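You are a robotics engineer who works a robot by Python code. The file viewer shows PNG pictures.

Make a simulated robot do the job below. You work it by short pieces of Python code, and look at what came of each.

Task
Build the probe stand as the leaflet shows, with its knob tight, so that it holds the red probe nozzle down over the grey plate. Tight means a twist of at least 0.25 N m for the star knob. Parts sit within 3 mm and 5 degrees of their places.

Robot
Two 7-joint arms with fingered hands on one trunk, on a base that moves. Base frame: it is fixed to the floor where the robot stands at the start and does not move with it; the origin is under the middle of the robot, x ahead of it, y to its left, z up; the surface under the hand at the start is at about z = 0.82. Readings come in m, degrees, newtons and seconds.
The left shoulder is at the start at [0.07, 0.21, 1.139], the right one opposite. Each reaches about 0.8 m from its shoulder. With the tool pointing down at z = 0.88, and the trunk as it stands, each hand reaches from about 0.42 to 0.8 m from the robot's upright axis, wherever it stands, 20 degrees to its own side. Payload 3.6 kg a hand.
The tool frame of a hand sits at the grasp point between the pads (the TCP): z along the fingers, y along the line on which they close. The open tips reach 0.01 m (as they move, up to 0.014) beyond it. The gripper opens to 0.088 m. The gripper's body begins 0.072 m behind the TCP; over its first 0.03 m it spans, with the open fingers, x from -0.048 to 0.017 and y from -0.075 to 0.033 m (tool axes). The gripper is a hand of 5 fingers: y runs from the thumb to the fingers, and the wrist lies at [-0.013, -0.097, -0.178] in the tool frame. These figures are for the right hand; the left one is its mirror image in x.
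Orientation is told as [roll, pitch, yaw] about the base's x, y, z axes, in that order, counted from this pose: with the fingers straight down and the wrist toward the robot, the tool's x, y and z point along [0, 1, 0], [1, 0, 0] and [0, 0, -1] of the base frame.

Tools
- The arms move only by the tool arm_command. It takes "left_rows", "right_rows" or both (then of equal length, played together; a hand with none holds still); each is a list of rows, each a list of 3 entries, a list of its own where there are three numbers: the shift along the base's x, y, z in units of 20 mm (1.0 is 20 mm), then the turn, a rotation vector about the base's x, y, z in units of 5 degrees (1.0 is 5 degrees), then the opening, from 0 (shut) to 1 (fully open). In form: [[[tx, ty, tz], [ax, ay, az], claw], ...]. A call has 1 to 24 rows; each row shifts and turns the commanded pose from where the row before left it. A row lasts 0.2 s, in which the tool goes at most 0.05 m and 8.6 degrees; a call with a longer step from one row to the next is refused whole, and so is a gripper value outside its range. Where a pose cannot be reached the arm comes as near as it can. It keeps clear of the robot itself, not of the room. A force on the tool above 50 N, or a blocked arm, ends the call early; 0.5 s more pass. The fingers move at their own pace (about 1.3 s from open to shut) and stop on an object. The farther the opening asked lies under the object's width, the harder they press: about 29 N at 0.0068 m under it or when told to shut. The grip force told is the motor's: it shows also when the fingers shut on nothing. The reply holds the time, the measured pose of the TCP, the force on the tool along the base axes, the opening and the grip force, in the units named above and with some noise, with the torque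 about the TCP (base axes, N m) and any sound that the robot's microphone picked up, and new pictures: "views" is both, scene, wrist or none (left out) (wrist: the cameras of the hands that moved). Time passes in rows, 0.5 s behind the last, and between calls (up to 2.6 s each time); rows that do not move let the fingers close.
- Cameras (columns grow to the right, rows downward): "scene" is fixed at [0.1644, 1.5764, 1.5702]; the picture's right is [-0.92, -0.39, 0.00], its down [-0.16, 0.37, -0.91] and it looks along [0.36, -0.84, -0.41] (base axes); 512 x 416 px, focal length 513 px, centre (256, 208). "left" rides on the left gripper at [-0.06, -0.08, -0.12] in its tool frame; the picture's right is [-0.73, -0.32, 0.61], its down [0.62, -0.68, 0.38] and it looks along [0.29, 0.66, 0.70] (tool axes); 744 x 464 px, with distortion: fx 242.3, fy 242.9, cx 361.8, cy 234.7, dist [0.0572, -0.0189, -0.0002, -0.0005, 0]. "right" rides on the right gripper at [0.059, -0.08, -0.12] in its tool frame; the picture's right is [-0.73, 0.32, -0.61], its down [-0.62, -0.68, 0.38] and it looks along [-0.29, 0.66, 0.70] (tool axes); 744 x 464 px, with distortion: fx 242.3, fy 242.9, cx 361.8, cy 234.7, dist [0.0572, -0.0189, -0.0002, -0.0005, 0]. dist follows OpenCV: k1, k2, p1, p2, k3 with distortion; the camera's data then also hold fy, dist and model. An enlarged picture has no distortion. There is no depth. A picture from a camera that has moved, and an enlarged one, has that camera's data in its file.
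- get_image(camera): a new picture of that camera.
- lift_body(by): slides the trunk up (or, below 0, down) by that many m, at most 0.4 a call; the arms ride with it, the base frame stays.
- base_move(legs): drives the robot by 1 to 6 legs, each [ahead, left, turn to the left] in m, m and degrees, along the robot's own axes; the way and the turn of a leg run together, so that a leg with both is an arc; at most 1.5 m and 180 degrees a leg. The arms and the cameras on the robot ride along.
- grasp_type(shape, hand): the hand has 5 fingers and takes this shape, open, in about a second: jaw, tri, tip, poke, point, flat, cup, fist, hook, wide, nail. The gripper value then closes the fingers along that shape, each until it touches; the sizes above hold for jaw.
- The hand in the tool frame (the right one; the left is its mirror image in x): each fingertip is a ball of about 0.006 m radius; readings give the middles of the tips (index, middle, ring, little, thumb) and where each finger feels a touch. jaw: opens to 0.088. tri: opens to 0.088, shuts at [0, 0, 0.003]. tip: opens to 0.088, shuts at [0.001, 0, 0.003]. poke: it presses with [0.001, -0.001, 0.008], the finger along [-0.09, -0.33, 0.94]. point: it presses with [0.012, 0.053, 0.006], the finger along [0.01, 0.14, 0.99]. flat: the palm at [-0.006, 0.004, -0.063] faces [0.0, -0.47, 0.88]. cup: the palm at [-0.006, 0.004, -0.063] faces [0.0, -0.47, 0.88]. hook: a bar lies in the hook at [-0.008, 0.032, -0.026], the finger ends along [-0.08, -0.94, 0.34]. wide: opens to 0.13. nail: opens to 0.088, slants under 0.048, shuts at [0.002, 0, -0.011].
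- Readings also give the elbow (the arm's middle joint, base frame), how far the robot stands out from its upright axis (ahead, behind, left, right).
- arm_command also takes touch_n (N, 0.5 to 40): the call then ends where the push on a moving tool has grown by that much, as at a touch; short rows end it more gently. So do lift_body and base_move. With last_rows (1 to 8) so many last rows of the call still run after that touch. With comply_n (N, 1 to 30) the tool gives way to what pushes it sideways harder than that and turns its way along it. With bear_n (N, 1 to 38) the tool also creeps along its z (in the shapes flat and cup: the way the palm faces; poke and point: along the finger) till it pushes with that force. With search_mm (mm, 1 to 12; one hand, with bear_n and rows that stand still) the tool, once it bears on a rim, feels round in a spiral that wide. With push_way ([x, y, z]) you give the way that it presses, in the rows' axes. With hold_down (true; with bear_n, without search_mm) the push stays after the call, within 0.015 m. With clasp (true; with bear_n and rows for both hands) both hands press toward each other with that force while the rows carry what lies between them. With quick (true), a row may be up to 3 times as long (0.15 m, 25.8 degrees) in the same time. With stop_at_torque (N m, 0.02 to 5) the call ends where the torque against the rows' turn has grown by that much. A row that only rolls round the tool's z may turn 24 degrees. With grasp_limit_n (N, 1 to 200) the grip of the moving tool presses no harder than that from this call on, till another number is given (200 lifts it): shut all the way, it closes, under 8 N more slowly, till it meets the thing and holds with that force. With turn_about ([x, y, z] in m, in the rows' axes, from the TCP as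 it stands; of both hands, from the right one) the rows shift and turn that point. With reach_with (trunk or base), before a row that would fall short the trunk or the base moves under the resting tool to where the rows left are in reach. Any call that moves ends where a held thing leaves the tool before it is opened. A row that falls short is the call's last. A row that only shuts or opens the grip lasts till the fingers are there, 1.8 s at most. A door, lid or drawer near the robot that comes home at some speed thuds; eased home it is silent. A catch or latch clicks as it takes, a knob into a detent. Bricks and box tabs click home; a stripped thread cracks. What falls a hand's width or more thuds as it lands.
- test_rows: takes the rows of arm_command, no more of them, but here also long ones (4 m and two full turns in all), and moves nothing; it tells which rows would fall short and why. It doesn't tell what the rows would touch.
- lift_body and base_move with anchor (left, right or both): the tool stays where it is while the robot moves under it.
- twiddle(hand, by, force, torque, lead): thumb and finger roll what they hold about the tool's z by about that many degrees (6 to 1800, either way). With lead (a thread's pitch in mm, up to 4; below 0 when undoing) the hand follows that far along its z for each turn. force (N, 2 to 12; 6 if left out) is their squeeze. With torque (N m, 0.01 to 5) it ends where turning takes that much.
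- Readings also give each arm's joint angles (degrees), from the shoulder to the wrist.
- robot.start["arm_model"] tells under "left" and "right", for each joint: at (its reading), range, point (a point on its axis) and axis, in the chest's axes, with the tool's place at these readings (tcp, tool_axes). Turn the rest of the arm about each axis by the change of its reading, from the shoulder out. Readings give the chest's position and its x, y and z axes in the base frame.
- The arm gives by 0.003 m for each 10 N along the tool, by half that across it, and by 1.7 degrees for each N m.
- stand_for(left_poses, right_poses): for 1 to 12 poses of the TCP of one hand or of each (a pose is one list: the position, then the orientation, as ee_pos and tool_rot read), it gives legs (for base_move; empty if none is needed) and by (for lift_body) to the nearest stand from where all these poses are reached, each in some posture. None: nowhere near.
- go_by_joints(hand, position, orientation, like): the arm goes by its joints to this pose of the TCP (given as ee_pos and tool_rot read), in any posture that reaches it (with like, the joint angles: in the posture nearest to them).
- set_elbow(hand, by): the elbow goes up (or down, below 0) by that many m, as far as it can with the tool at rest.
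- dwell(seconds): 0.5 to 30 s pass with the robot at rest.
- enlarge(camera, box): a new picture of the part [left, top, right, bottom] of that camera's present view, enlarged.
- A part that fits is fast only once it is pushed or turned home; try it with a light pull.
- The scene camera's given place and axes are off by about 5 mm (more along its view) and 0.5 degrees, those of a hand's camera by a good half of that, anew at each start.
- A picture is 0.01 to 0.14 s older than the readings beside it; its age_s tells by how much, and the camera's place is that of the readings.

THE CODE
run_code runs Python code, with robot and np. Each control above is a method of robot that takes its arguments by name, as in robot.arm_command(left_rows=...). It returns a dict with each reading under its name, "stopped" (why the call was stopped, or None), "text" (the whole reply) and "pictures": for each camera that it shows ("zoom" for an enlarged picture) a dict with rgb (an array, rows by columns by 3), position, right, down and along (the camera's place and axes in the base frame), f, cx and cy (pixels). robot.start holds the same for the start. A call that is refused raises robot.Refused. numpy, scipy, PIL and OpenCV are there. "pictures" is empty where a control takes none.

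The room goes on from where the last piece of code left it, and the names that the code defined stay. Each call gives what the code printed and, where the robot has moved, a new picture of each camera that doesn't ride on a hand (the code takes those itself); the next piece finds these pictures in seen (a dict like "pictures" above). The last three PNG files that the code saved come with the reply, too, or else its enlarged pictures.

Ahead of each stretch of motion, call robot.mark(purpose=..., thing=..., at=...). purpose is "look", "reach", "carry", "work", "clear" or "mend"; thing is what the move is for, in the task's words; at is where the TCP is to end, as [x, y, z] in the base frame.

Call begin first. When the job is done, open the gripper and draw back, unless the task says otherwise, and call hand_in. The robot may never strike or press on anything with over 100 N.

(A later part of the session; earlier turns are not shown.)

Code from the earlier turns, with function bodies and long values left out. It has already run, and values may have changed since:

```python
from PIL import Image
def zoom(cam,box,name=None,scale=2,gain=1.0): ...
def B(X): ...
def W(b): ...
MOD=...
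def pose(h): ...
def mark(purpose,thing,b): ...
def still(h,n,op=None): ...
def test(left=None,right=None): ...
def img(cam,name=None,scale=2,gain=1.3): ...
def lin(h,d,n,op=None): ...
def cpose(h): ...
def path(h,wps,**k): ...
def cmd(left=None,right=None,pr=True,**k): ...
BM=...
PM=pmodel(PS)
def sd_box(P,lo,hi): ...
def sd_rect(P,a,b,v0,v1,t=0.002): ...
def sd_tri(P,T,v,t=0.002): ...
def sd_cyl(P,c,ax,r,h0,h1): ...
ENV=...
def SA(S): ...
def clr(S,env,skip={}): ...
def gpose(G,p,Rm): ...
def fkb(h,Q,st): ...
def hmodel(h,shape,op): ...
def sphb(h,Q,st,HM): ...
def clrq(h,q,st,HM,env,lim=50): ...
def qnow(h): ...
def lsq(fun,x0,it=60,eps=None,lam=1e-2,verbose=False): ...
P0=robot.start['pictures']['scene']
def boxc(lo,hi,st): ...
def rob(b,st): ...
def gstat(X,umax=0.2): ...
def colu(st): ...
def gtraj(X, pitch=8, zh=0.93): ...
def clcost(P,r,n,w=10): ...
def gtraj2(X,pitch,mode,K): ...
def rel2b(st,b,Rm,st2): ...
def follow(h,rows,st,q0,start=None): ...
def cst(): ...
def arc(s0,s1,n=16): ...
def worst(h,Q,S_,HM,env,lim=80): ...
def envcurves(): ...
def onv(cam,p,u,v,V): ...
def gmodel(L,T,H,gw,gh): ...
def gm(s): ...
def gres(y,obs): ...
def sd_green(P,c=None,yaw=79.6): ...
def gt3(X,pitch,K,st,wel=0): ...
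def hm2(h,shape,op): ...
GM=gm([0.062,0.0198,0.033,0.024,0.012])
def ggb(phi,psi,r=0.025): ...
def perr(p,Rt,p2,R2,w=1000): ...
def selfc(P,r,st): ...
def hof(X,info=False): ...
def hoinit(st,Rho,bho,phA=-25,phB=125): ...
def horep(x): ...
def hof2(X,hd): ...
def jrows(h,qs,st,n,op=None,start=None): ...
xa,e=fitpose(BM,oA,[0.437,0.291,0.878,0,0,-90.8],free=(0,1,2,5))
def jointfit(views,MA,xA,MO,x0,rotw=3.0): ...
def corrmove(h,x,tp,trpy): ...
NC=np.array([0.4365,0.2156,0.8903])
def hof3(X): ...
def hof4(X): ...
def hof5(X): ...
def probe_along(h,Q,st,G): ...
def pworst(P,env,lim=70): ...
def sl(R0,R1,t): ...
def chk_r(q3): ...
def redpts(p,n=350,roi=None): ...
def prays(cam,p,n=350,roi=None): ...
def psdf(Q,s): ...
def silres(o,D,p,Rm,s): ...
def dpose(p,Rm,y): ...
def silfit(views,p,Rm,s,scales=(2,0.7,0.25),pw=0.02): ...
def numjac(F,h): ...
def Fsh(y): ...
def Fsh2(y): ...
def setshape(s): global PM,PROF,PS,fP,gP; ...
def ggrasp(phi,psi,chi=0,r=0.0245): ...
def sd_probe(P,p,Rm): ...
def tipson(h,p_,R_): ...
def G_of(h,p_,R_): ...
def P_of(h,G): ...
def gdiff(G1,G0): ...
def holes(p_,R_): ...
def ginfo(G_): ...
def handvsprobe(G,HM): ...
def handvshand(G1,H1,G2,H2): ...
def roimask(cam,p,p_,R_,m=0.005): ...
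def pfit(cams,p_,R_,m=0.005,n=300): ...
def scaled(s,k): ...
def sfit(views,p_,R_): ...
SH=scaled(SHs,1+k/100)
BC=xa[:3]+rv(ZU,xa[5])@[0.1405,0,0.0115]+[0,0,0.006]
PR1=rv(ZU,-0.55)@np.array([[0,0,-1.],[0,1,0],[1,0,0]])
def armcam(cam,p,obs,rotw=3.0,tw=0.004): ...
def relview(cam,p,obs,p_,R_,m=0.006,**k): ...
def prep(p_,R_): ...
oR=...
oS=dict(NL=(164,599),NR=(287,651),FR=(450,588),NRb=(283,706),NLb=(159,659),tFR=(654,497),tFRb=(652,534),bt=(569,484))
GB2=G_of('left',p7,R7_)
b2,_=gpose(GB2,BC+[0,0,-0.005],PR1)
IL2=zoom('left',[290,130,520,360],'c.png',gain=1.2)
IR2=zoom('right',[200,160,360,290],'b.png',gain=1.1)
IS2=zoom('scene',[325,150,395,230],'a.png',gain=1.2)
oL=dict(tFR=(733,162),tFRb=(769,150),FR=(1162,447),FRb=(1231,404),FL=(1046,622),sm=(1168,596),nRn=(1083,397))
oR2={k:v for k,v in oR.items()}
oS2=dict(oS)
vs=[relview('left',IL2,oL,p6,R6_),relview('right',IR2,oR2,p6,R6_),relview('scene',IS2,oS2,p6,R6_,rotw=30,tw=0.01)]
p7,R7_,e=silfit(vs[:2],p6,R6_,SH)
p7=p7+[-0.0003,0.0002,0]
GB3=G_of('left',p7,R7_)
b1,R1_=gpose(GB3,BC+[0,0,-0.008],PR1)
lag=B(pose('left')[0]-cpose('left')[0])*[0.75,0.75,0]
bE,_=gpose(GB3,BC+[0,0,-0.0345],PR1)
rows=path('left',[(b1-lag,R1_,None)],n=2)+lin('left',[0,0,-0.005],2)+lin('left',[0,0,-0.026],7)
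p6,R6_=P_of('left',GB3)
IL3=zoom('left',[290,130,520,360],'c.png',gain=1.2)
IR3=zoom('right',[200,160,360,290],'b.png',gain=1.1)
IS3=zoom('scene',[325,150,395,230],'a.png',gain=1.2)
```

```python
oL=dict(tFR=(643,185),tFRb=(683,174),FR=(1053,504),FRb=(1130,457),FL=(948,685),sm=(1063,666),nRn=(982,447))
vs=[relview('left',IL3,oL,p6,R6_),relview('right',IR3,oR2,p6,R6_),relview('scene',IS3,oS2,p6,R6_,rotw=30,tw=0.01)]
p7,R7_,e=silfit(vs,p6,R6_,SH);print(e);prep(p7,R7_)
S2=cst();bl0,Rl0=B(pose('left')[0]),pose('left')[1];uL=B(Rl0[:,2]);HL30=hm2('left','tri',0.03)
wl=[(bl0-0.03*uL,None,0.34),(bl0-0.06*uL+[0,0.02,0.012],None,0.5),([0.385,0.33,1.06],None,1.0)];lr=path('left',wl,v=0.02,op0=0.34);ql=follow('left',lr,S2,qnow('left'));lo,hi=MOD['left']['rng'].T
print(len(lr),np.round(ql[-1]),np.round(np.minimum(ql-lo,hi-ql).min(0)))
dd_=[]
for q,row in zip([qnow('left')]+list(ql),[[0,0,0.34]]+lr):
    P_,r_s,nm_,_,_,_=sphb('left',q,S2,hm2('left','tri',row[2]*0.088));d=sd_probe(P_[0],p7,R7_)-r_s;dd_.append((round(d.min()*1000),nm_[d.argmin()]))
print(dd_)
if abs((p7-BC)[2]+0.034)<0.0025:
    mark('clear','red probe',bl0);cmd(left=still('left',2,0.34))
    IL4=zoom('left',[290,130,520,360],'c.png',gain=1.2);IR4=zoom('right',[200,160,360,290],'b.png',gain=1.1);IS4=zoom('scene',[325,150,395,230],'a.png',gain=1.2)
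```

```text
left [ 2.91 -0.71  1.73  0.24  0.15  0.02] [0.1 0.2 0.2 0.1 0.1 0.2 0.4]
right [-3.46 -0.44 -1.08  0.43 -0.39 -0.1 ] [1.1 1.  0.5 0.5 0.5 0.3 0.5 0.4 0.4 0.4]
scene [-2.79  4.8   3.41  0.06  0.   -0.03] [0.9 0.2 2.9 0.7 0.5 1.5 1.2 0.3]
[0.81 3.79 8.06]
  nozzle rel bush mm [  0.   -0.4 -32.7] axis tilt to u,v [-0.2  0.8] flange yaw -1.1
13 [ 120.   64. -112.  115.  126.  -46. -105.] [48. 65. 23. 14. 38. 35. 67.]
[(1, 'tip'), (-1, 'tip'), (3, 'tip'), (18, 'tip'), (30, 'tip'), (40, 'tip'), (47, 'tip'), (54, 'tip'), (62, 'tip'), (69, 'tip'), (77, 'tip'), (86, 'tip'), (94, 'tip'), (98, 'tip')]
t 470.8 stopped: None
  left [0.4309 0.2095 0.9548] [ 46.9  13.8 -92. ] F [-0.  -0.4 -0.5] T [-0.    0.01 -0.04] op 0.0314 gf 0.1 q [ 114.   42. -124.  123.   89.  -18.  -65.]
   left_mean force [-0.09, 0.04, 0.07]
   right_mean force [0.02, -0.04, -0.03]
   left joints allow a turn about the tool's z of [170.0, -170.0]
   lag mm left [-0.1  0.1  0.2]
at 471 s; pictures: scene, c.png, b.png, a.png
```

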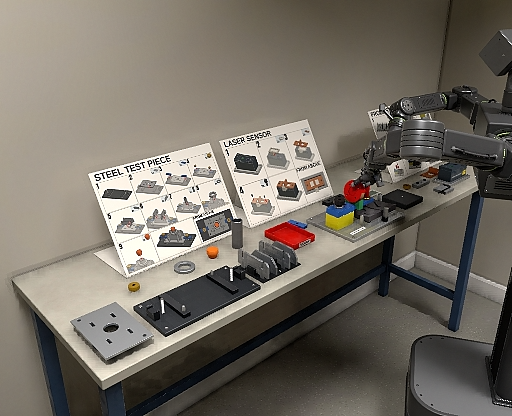

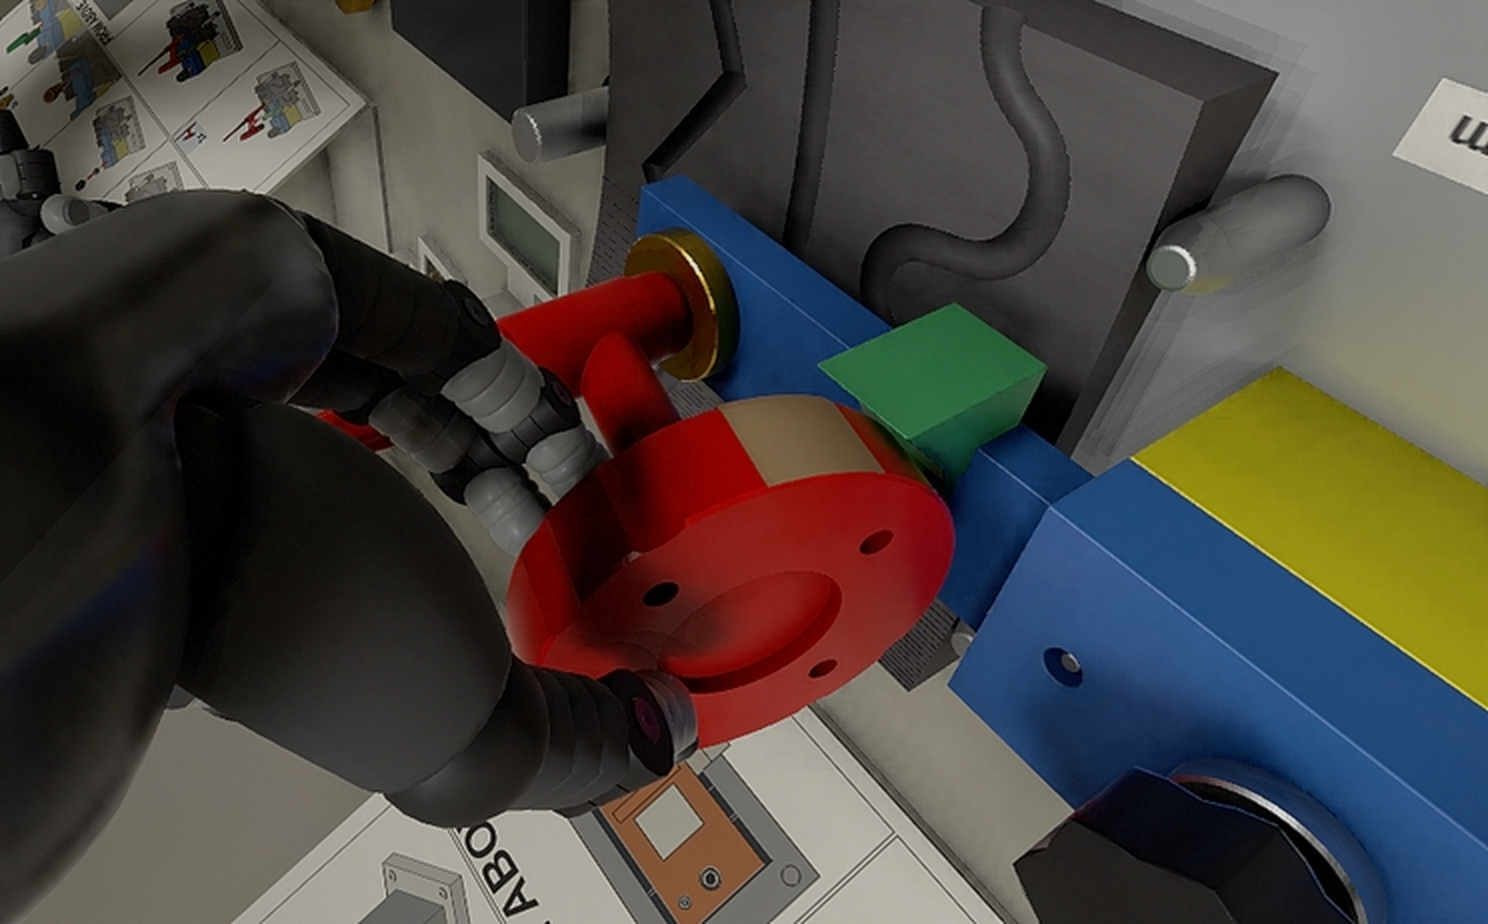

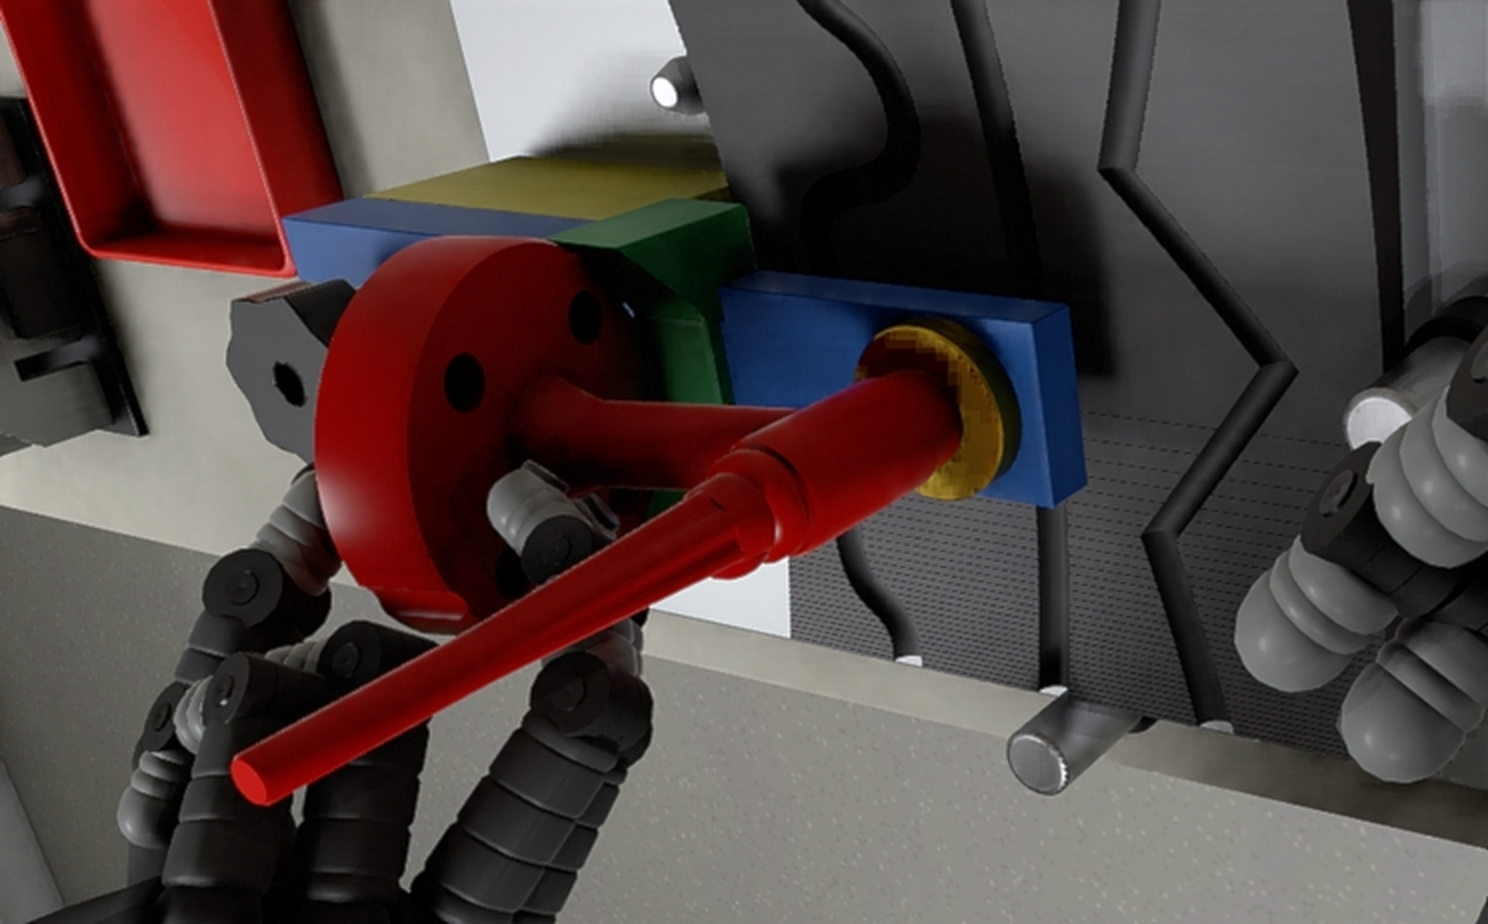

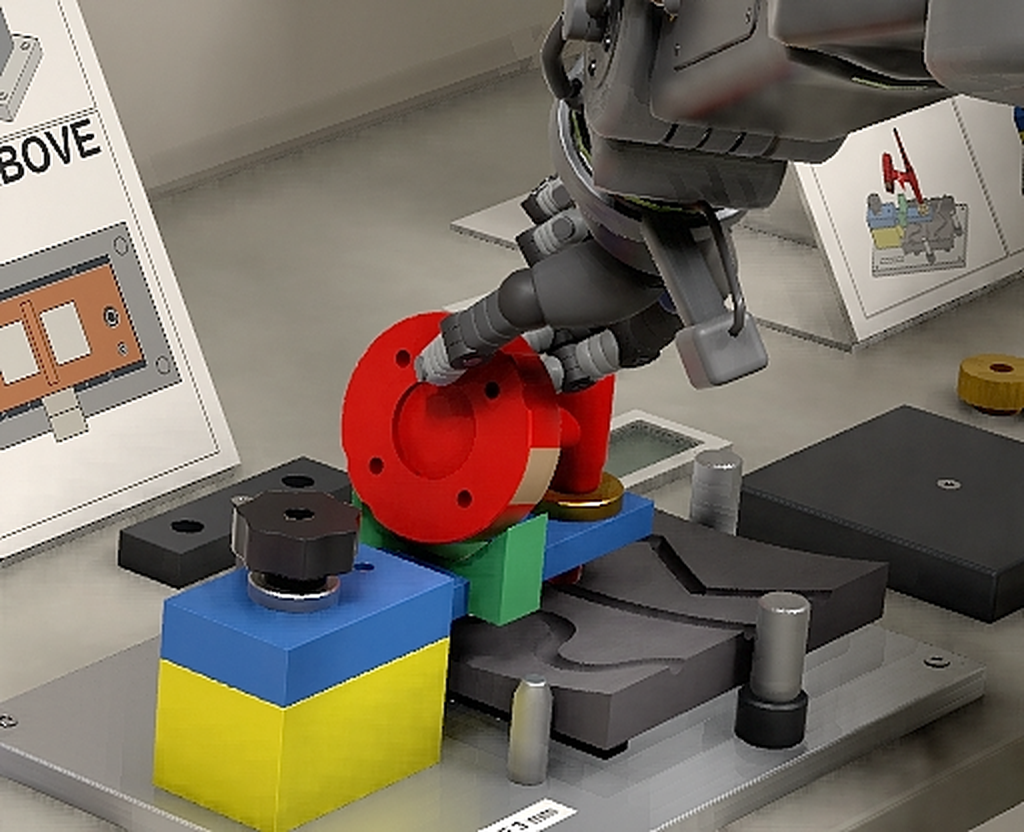

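```python
vs=[relview('left',IL4,oL,p7,R7_),relview('right',IR4,oR2,p7,R7_),relview('scene',IS4,oS2,p7,R7_,rotw=30,tw=0.01)]
p8,R8_,e=silfit(vs,p7,R7_,SH);print(e);prep(p8,R8_);print(tipson('left',p8,R8_))
bl0,Rl0=B(cpose('left')[0]),cpose('left')[1];uL=B(Rl0[:,2]);yL=B(Rl0[:,1])
bEnd=np.array([0.385,0.345,1.06])
wl=[(bl0-0.006*uL-0.003*yL,None,0.36),(bl0-0.032*uL-0.005*yL,None,0.36),(bl0-0.06*uL+[0,0.025,0.012],None,0.5),(bEnd,None,1.0)];lr=path('left',wl,v=0.018,op0=0.36)
n=len(lr);br0=B(cpose('right')[0]);rr=path('right',[(br0+[0.015,-0.04,0.035],None,1.0)],n=n)
ql=follow('left',lr,S2,qnow('left'));qr=follow('right',rr,S2,qnow('right'));print(n,np.round(ql[-1]),np.round(qr[-1]),worst('right',qr,S2,hm2('right','tri',0.088),ENV),worst('left',ql,S2,HL30,ENV))
dd_=[]
for q,row in zip(ql,lr):
    P_,r_s,nm_,_,_,_=sphb('left',q,S2,hm2('left','tri',row[2]*0.088));d=sd_probe(P_[0],p8,R8_)-r_s;dd_.append((round(d.min()*1000),nm_[d.argmin()]))
print(dd_)
lr=[[a,b,0.34 if abs(c-0.36)<1e-6 else c] for a,b,c in lr]
t=test(left=lr,right=rr)
if 'every row' in t['text']:
    mark('clear','red probe',bEnd);cmd(left=lr,right=rr)
    FL1=img('left','l.png',2,1.2);FR1=img('right','r.png',2,1.1);FS1=zoom('scene',[305,150,400,240],'a.png',gain=1.2)
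```

```text
left [ 3.11 -0.72  1.5   0.24  0.16  0.03] [0.1 0.3 0.2 0.1 0.1 0.2 0.4]
right [-3.33 -0.36 -1.24  0.43 -0.39 -0.1 ] [1.1 1.  0.5 0.5 0.5 0.3 0.5 0.4 0.4 0.4]
scene [-2.79  4.8   3.41  0.06  0.   -0.03] [0.9 0.2 2.9 0.7 0.5 1.5 1.2 0.3]
[0.81 3.62 7.12]
  nozzle rel bush mm [  0.8  -0.5 -33.5] axis tilt to u,v [-1.3  0.7] flange yaw -1.2
[[-24.4  17.5 119.4]
 [-25.3  25.8  87.2]
 [ 18.2  20.7  99.2]]
14 [ 119.   65. -112.  113.  128.  -48. -108.] [100.  89. -95. 126. 129. -62. 103.] {} {'rest': (32, 'tip', 0), 'arm': (46, 'tip', 0), 'knob': (47, 'tip', 0), 'plate': (73, 'tip', 0)}
[(5, 'tip'), (5, 'tip'), (14, 'tip'), (27, 'tip'), (38, 'tip'), (45, 'tip'), (52, 'tip'), (60, 'tip'), (68, 'tip'), (77, 'tip'), (86, 'tip'), (95, 'tip'), (104, 'tip'), (109, 'tip')]
test: every row is in reach
left fingertips at the last pose, as now bent (base frame): [[0.482, 0.14, 1.047], [0.489, 0.134, 1.057], [0.471, 0.16, 1.107], [0.473, 0.157, 1.119], [0.503, 0.175, 1.063]]
right fingertips at the last pose, as now bent (base frame): [[0.431, -0.215, 1.033], [0.418, -0.219, 1.029], [0.406, -0.27, 1.06], [0.399, -0.277, 1.059], [0.408, -0.215, 1.077]]
t 474.1 stopped: None
  left [0.384  0.343  1.0583] [ 46.9  13.7 -92.2] F [0.6 0.3 0.4] T [ 0.04 -0.02  0.01] op 0.0814 gf 0.0 q [ 117.   66. -109.  114.  127.  -48. -108.]
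  right [ 0.4688 -0.0293  1.0546] [65.6 69.6 14.2] F [ 0.4 -0.4 -0.5] T [-0.02 -0.03 -0.03] op 0.0831 gf 0.0 q [ 99.  89. -93. 126. 129. -62. 103.]
   left joints allow a turn about the tool's z of [180.0, -50.0]
   right joints allow a turn about the tool's z of [40.0, -80.0]
   lag mm left [-1.  -2.  -1.7]
   lag mm right [-1.2  0.7 -0.4]
at 476 s; pictures: scene, l.png, r.png, a.png
```

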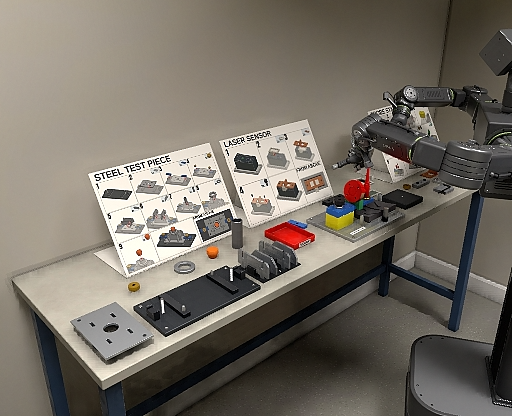

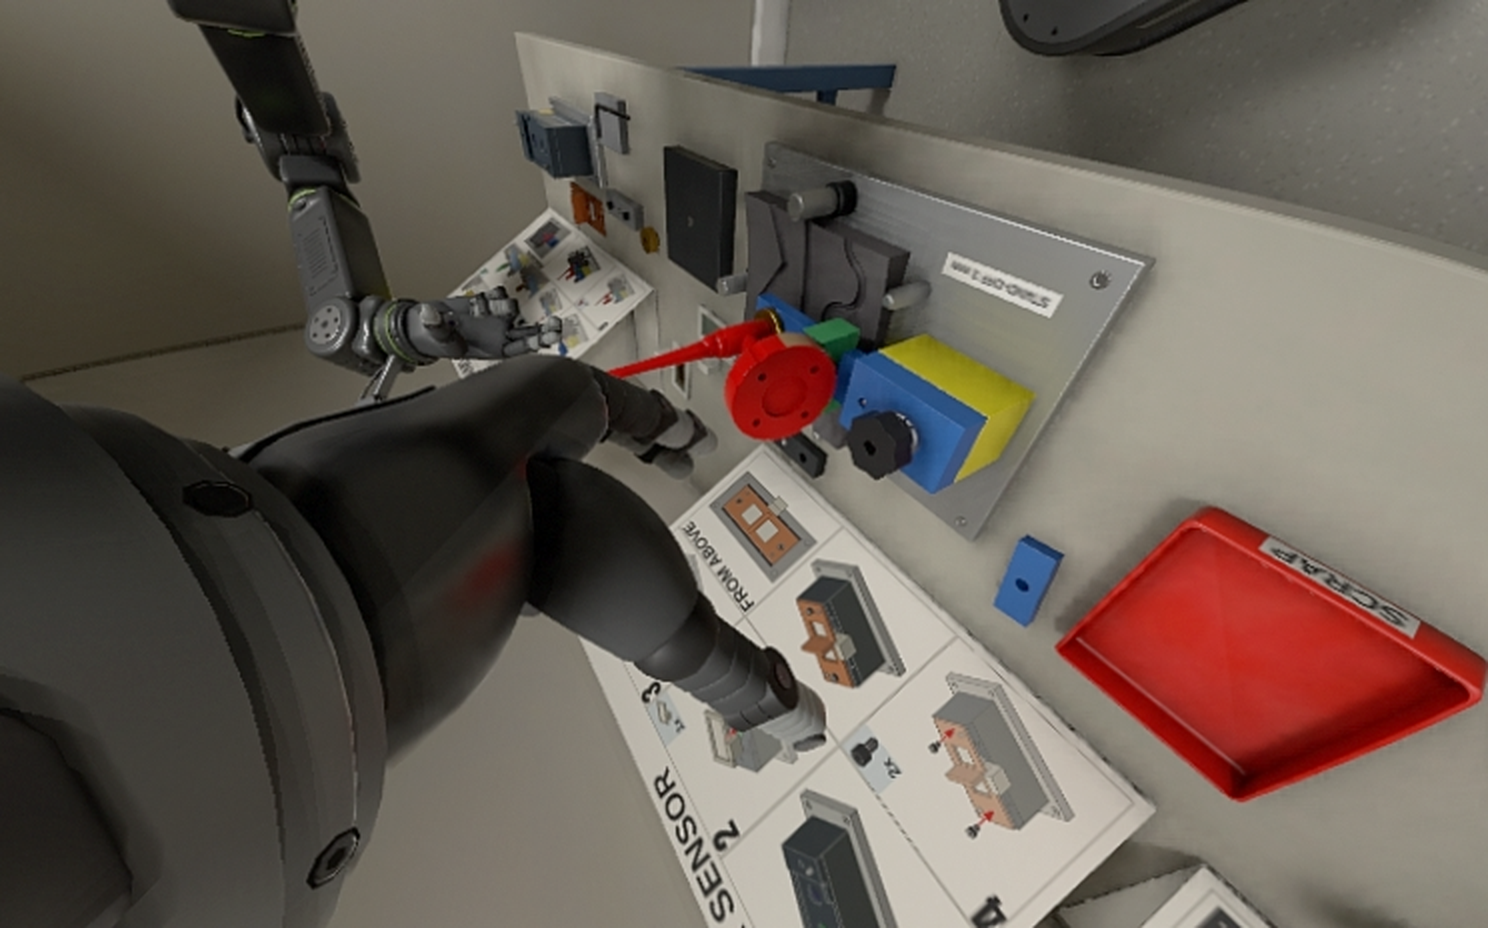

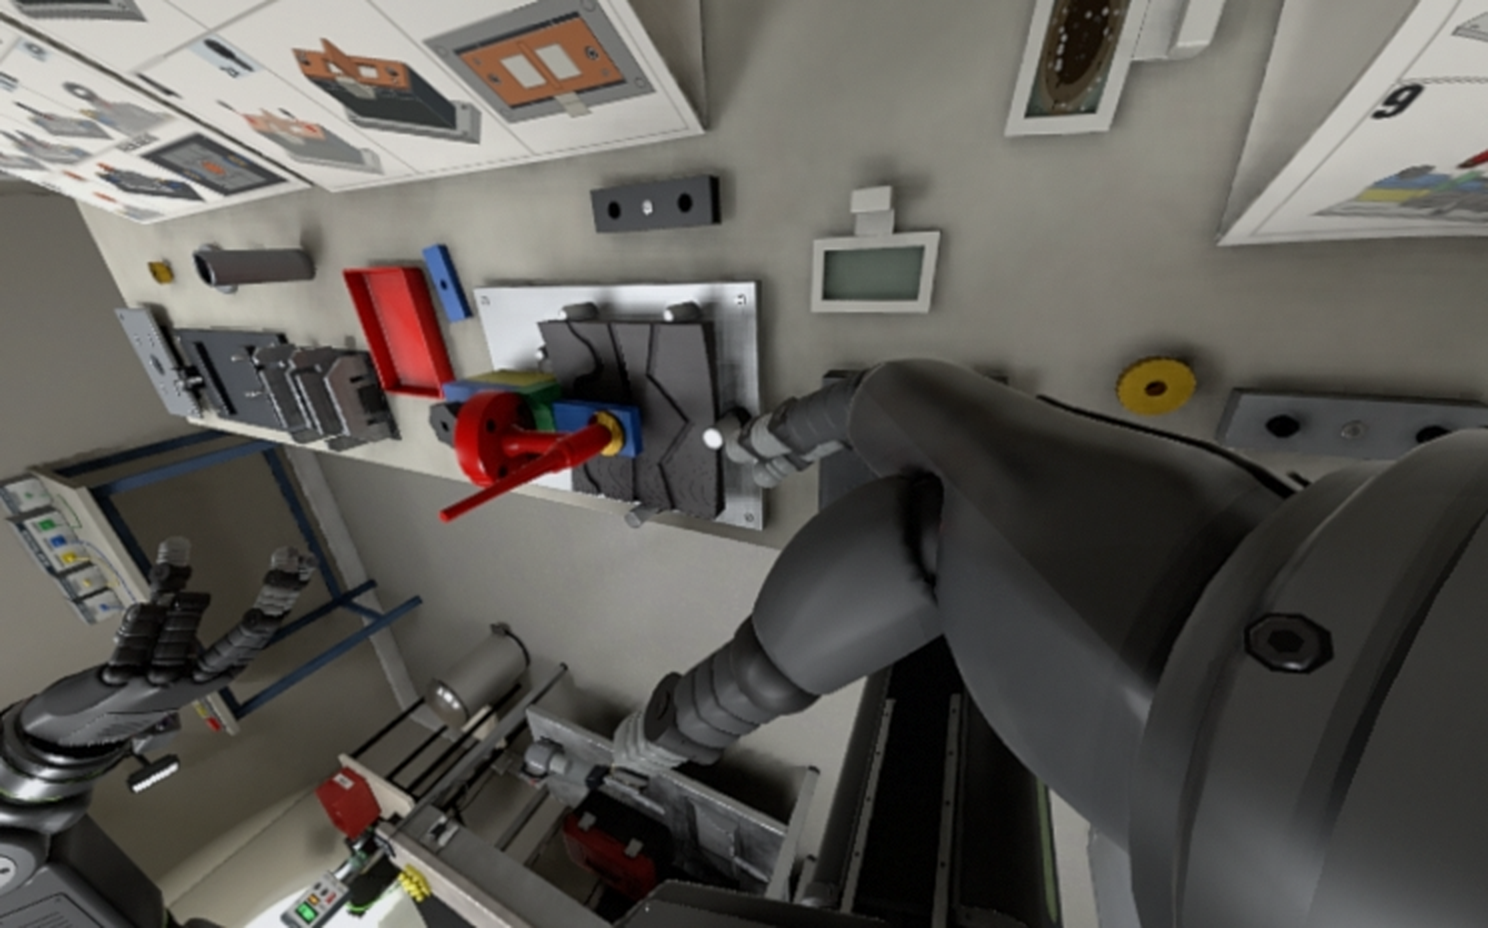

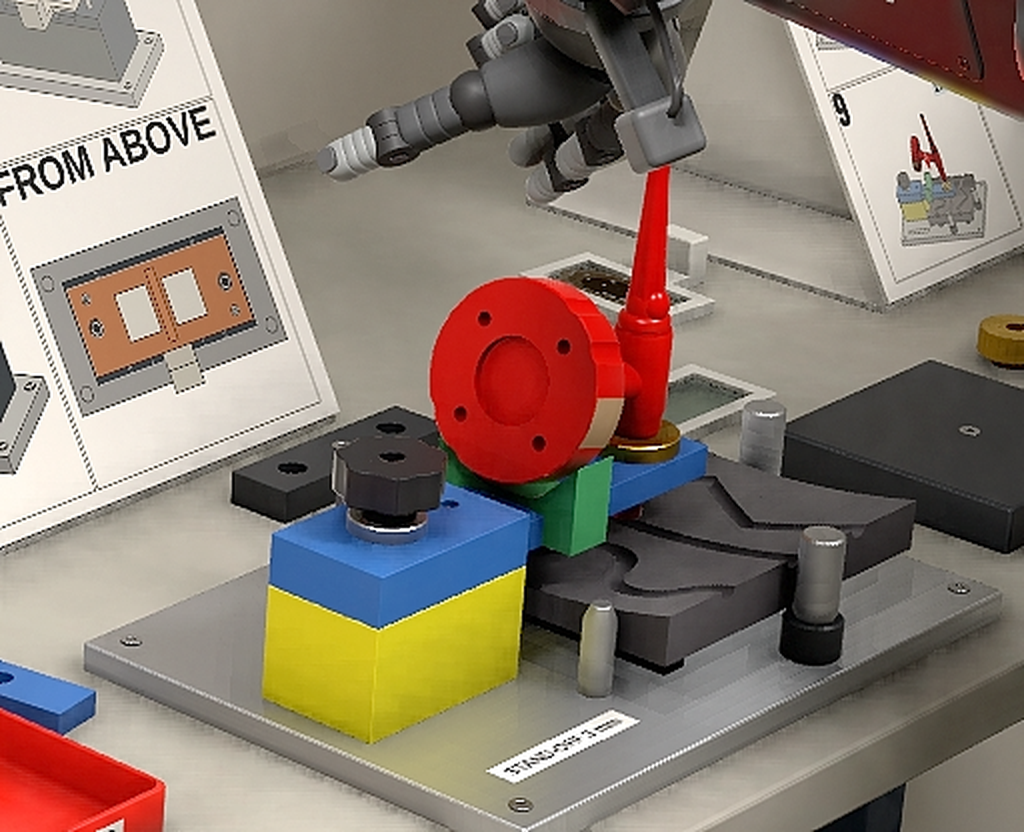

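```python
FZL=zoom('left',[295,70,530,260],'c.png',gain=1.3);FZR=zoom('right',[205,135,390,275],'b.png',gain=1.1)
S9=img('scene');a_=Image.fromarray(P0['rgb'][90:400,0:490]).resize((1225,775),Image.LANCZOS);b_=Image.fromarray(S9['rgb'][90:400,0:490]).resize((1225,775),Image.LANCZOS)
im=Image.new('RGB',(1225,1550));im.paste(a_,(0,0));im.paste(b_,(0,775));im.save('a.png')
```

```text
at 480 s; pictures: c.png, b.png, a.png
```

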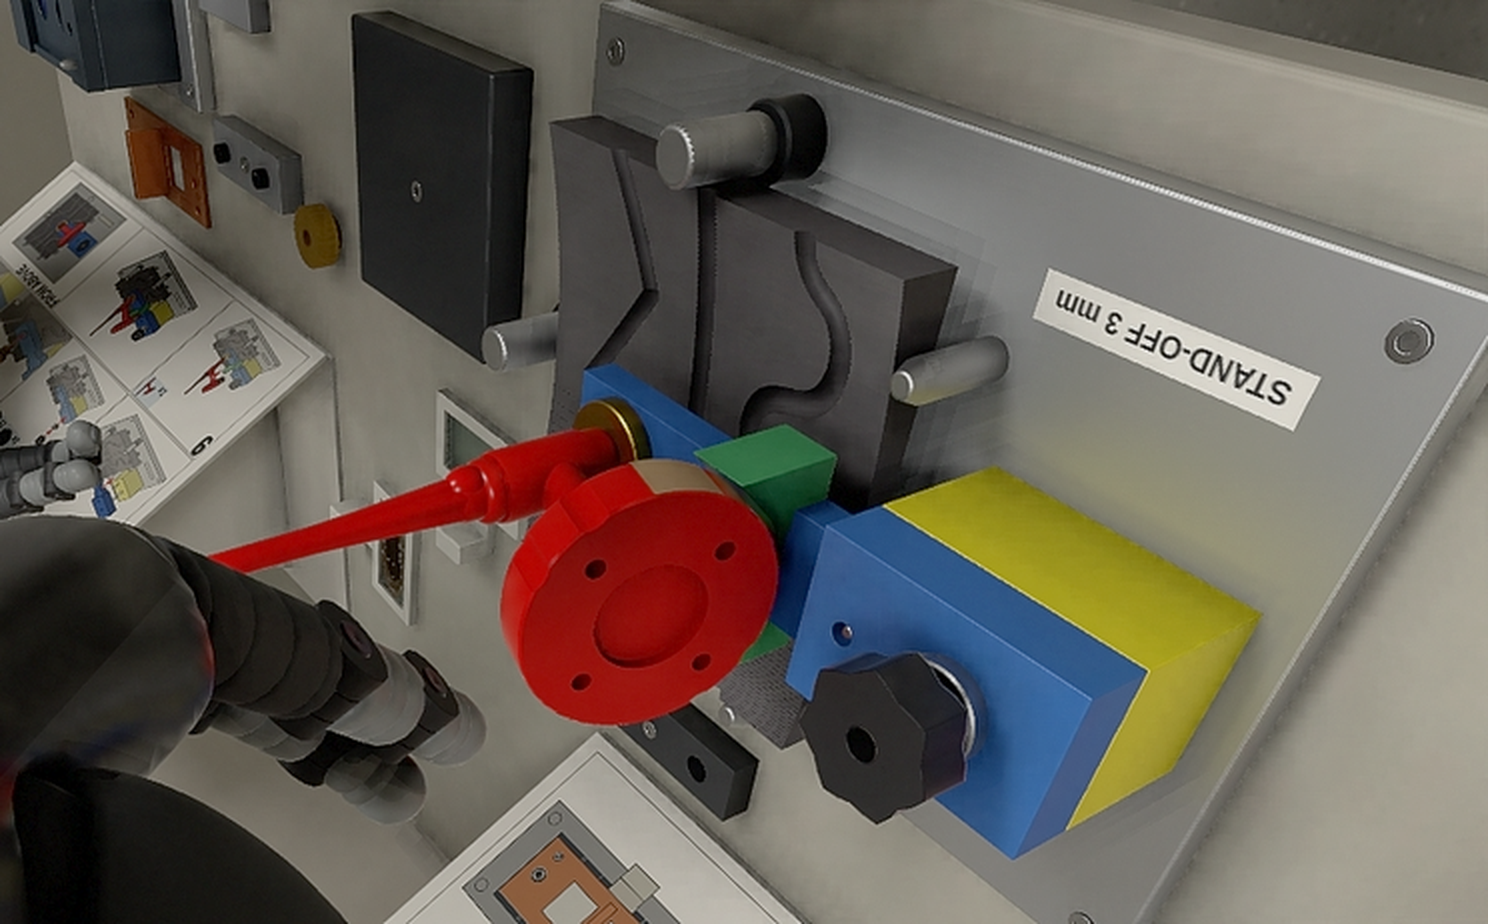

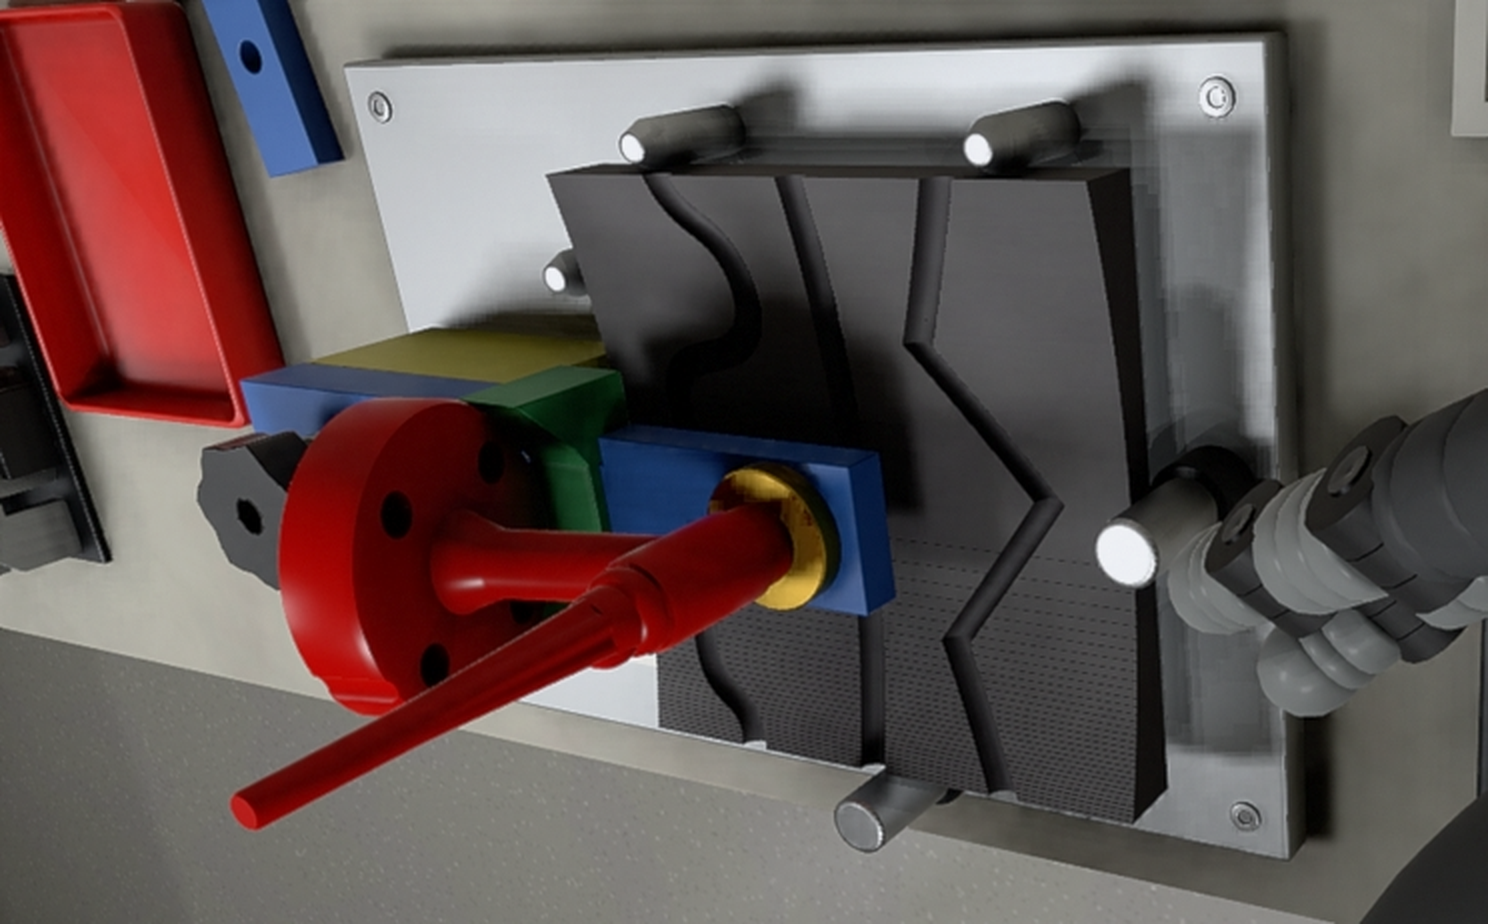

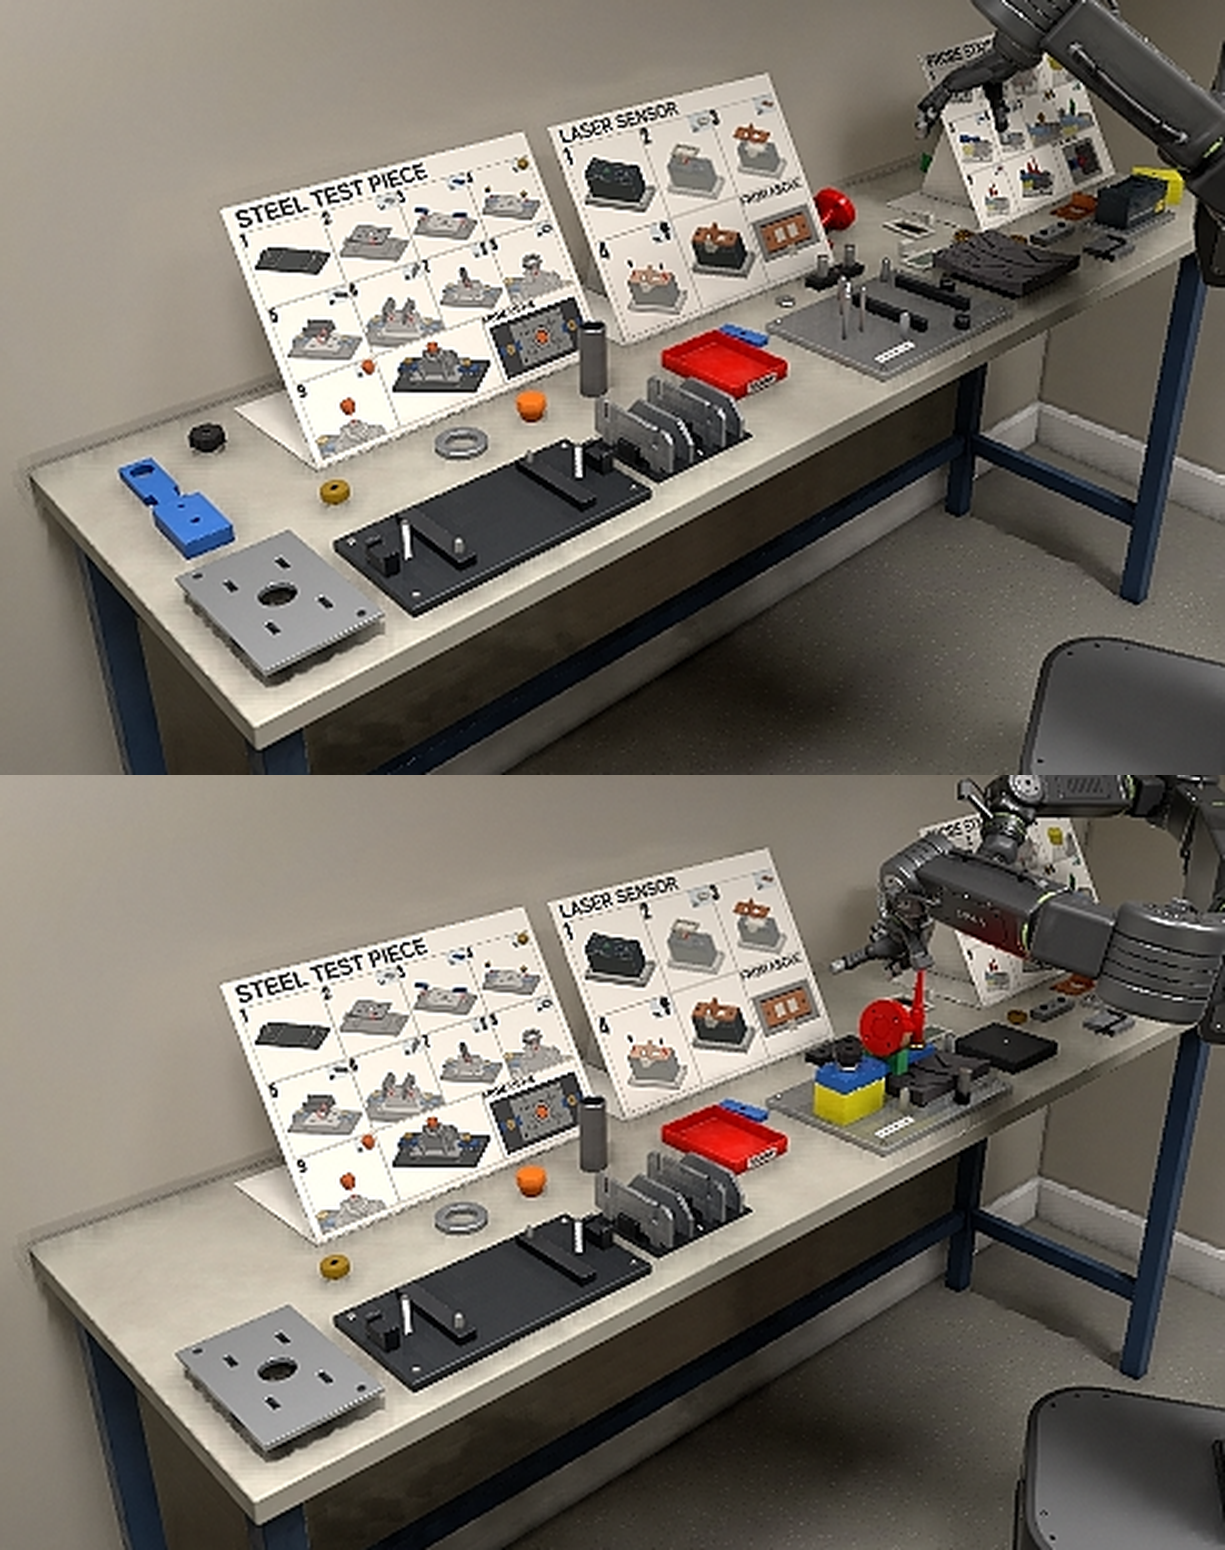

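```python
oL=dict(tFR=(585,372),tFRb=(613,364),FR=(828,526),FRb=(883,506),NR=(1092,702),NRb=(1147,671),NL=(1014,859),FL=(786,683),sm=(843,633),nRn=(799,509))
oR=dict(tFL=(848,466),tFLb=(879,453),tFR=(866,615),tFRb=(896,598),nLo=(600,437),NL=(241,380))
oS=dict(NL=(272,536),NR=(383,578),FR=(529,516),NRb=(379,629),NLb=(267,588),tFR=(706,443),tFRb=(704,475))
vs=[relview('left',FZL,oL,p8,R8_),relview('right',FZR,oR,p8,R8_),relview('scene',FS1,oS,p8,R8_,rotw=30,tw=0.01)]
for sel in([0,1],[0,1,2]):
    p9,R9_,e=silfit([vs[i] for i in sel],p8,R8_,SH);print(e);prep(p9,R9_)
print('flange centre off nominal mm',np.round((p9+R9_@PM['ci']-(BC+[0,0,-SH[10]]+PR1@PM['ci']))*1000,1),'shoulder',SH[10])
x,cs_,e,sd=jointfit([('left',FZL,oL,dict(nb=(837,457),nbw=None) if False else dict(nb=(789,424),nbw=(837,457),nt=(694,454),ntw=(744,487))),('right',FZR,oR,dict(fb=(623,372),fbw=(564,367),ft=(512,408)))],BM,xa,GM,np.r_[NC-[0,0,0.012],0,0,179.45]);print('rest',np.round((x[:3]-NC+[0,0,0.012])*1000,1),np.round(x[3:],1),e)
FZR2=zoom('right',[205,135,390,275],'b.png',gain=1.1)
a_=redpts(FZR,2000);b_=redpts(FZR2,2000)
from scipy.spatial import cKDTree
print('outline shift px',np.round(np.percentile(cKDTree(a_).query(b_)[0],[50,90]),2))
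```

```text
left [-0.57 -0.93  3.66  0.43 -0.09  0.24] [0.2 0.4 0.1 0.4 0.5 0.3 0.2 0.4 0.4 0.8]
right [-0.21  2.15  2.52  0.04 -0.08  0.1 ] [0.1 0.3 0.3 0.1 0.2 0. ]
scene [-2.25  4.62  2.65  0.04 -0.02 -0.03] [0.6 0.4 0.4 0.5 1.  1.1 0.2]
[0.43 0.83 3.01]
  nozzle rel bush mm [  0.3   0.9 -34. ] axis tilt to u,v [-0.4 -0.5] flange yaw -0.4
[0.44 0.87 3.41]
  nozzle rel bush mm [  0.8  -0.1 -33.5] axis tilt to u,v [-0.7  0.2] flange yaw -0.7
flange centre off nominal mm [0.  0.2 0.8] shoulder 0.034518873003820096
rest [-0.1  0.5  0.7] [  0.6  -0.2 178.5] 0.69
outline shift px [0.   0.03]
at 482 s; pictures: b.png
```

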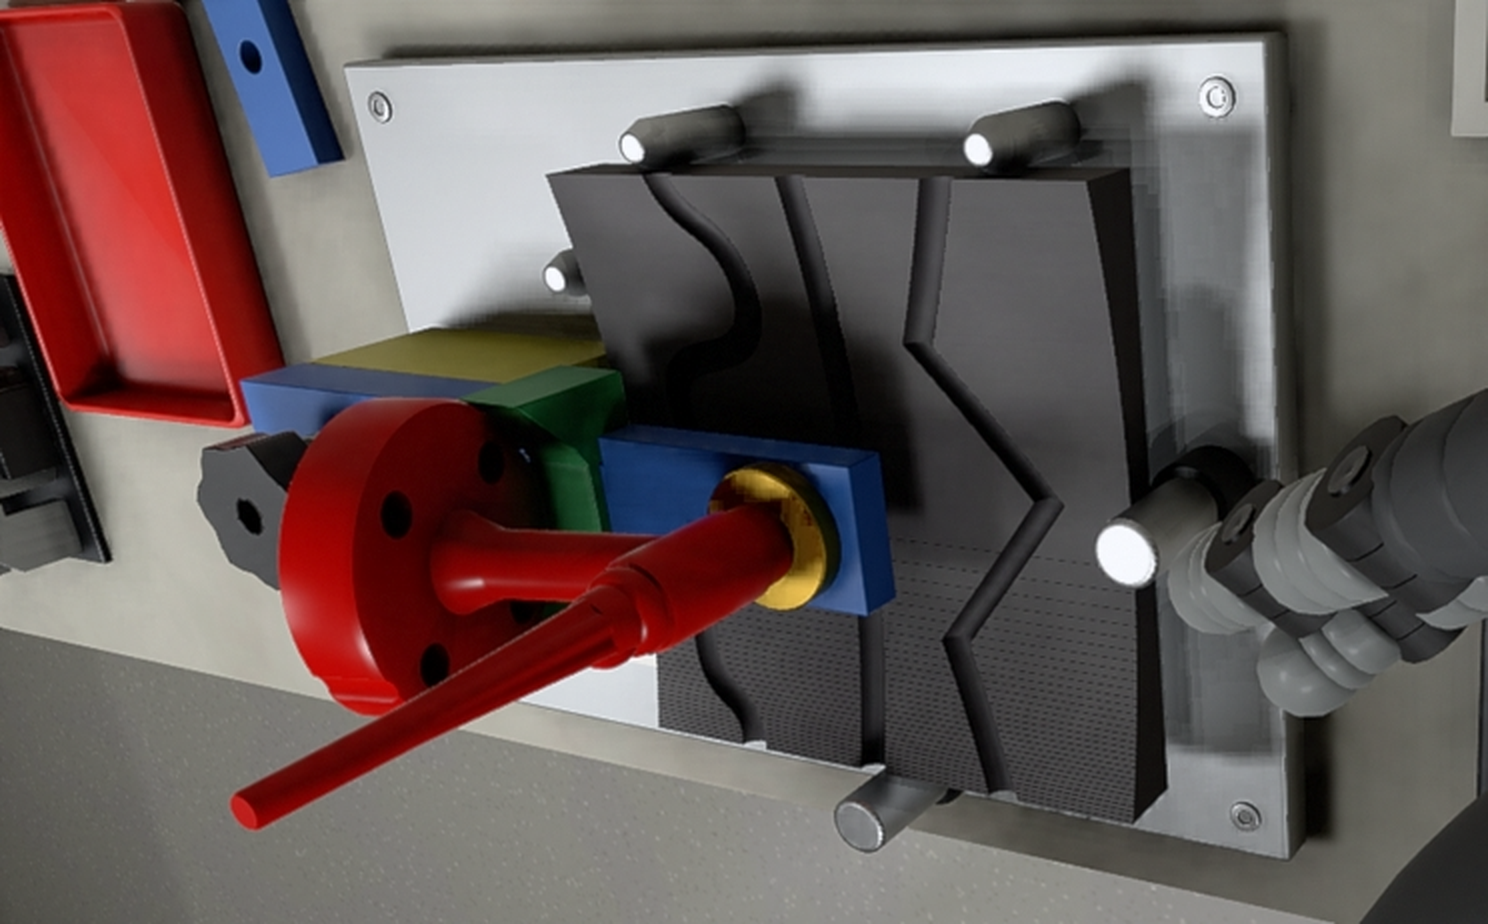

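Request:
hand_in()

```text
Handed in.
```

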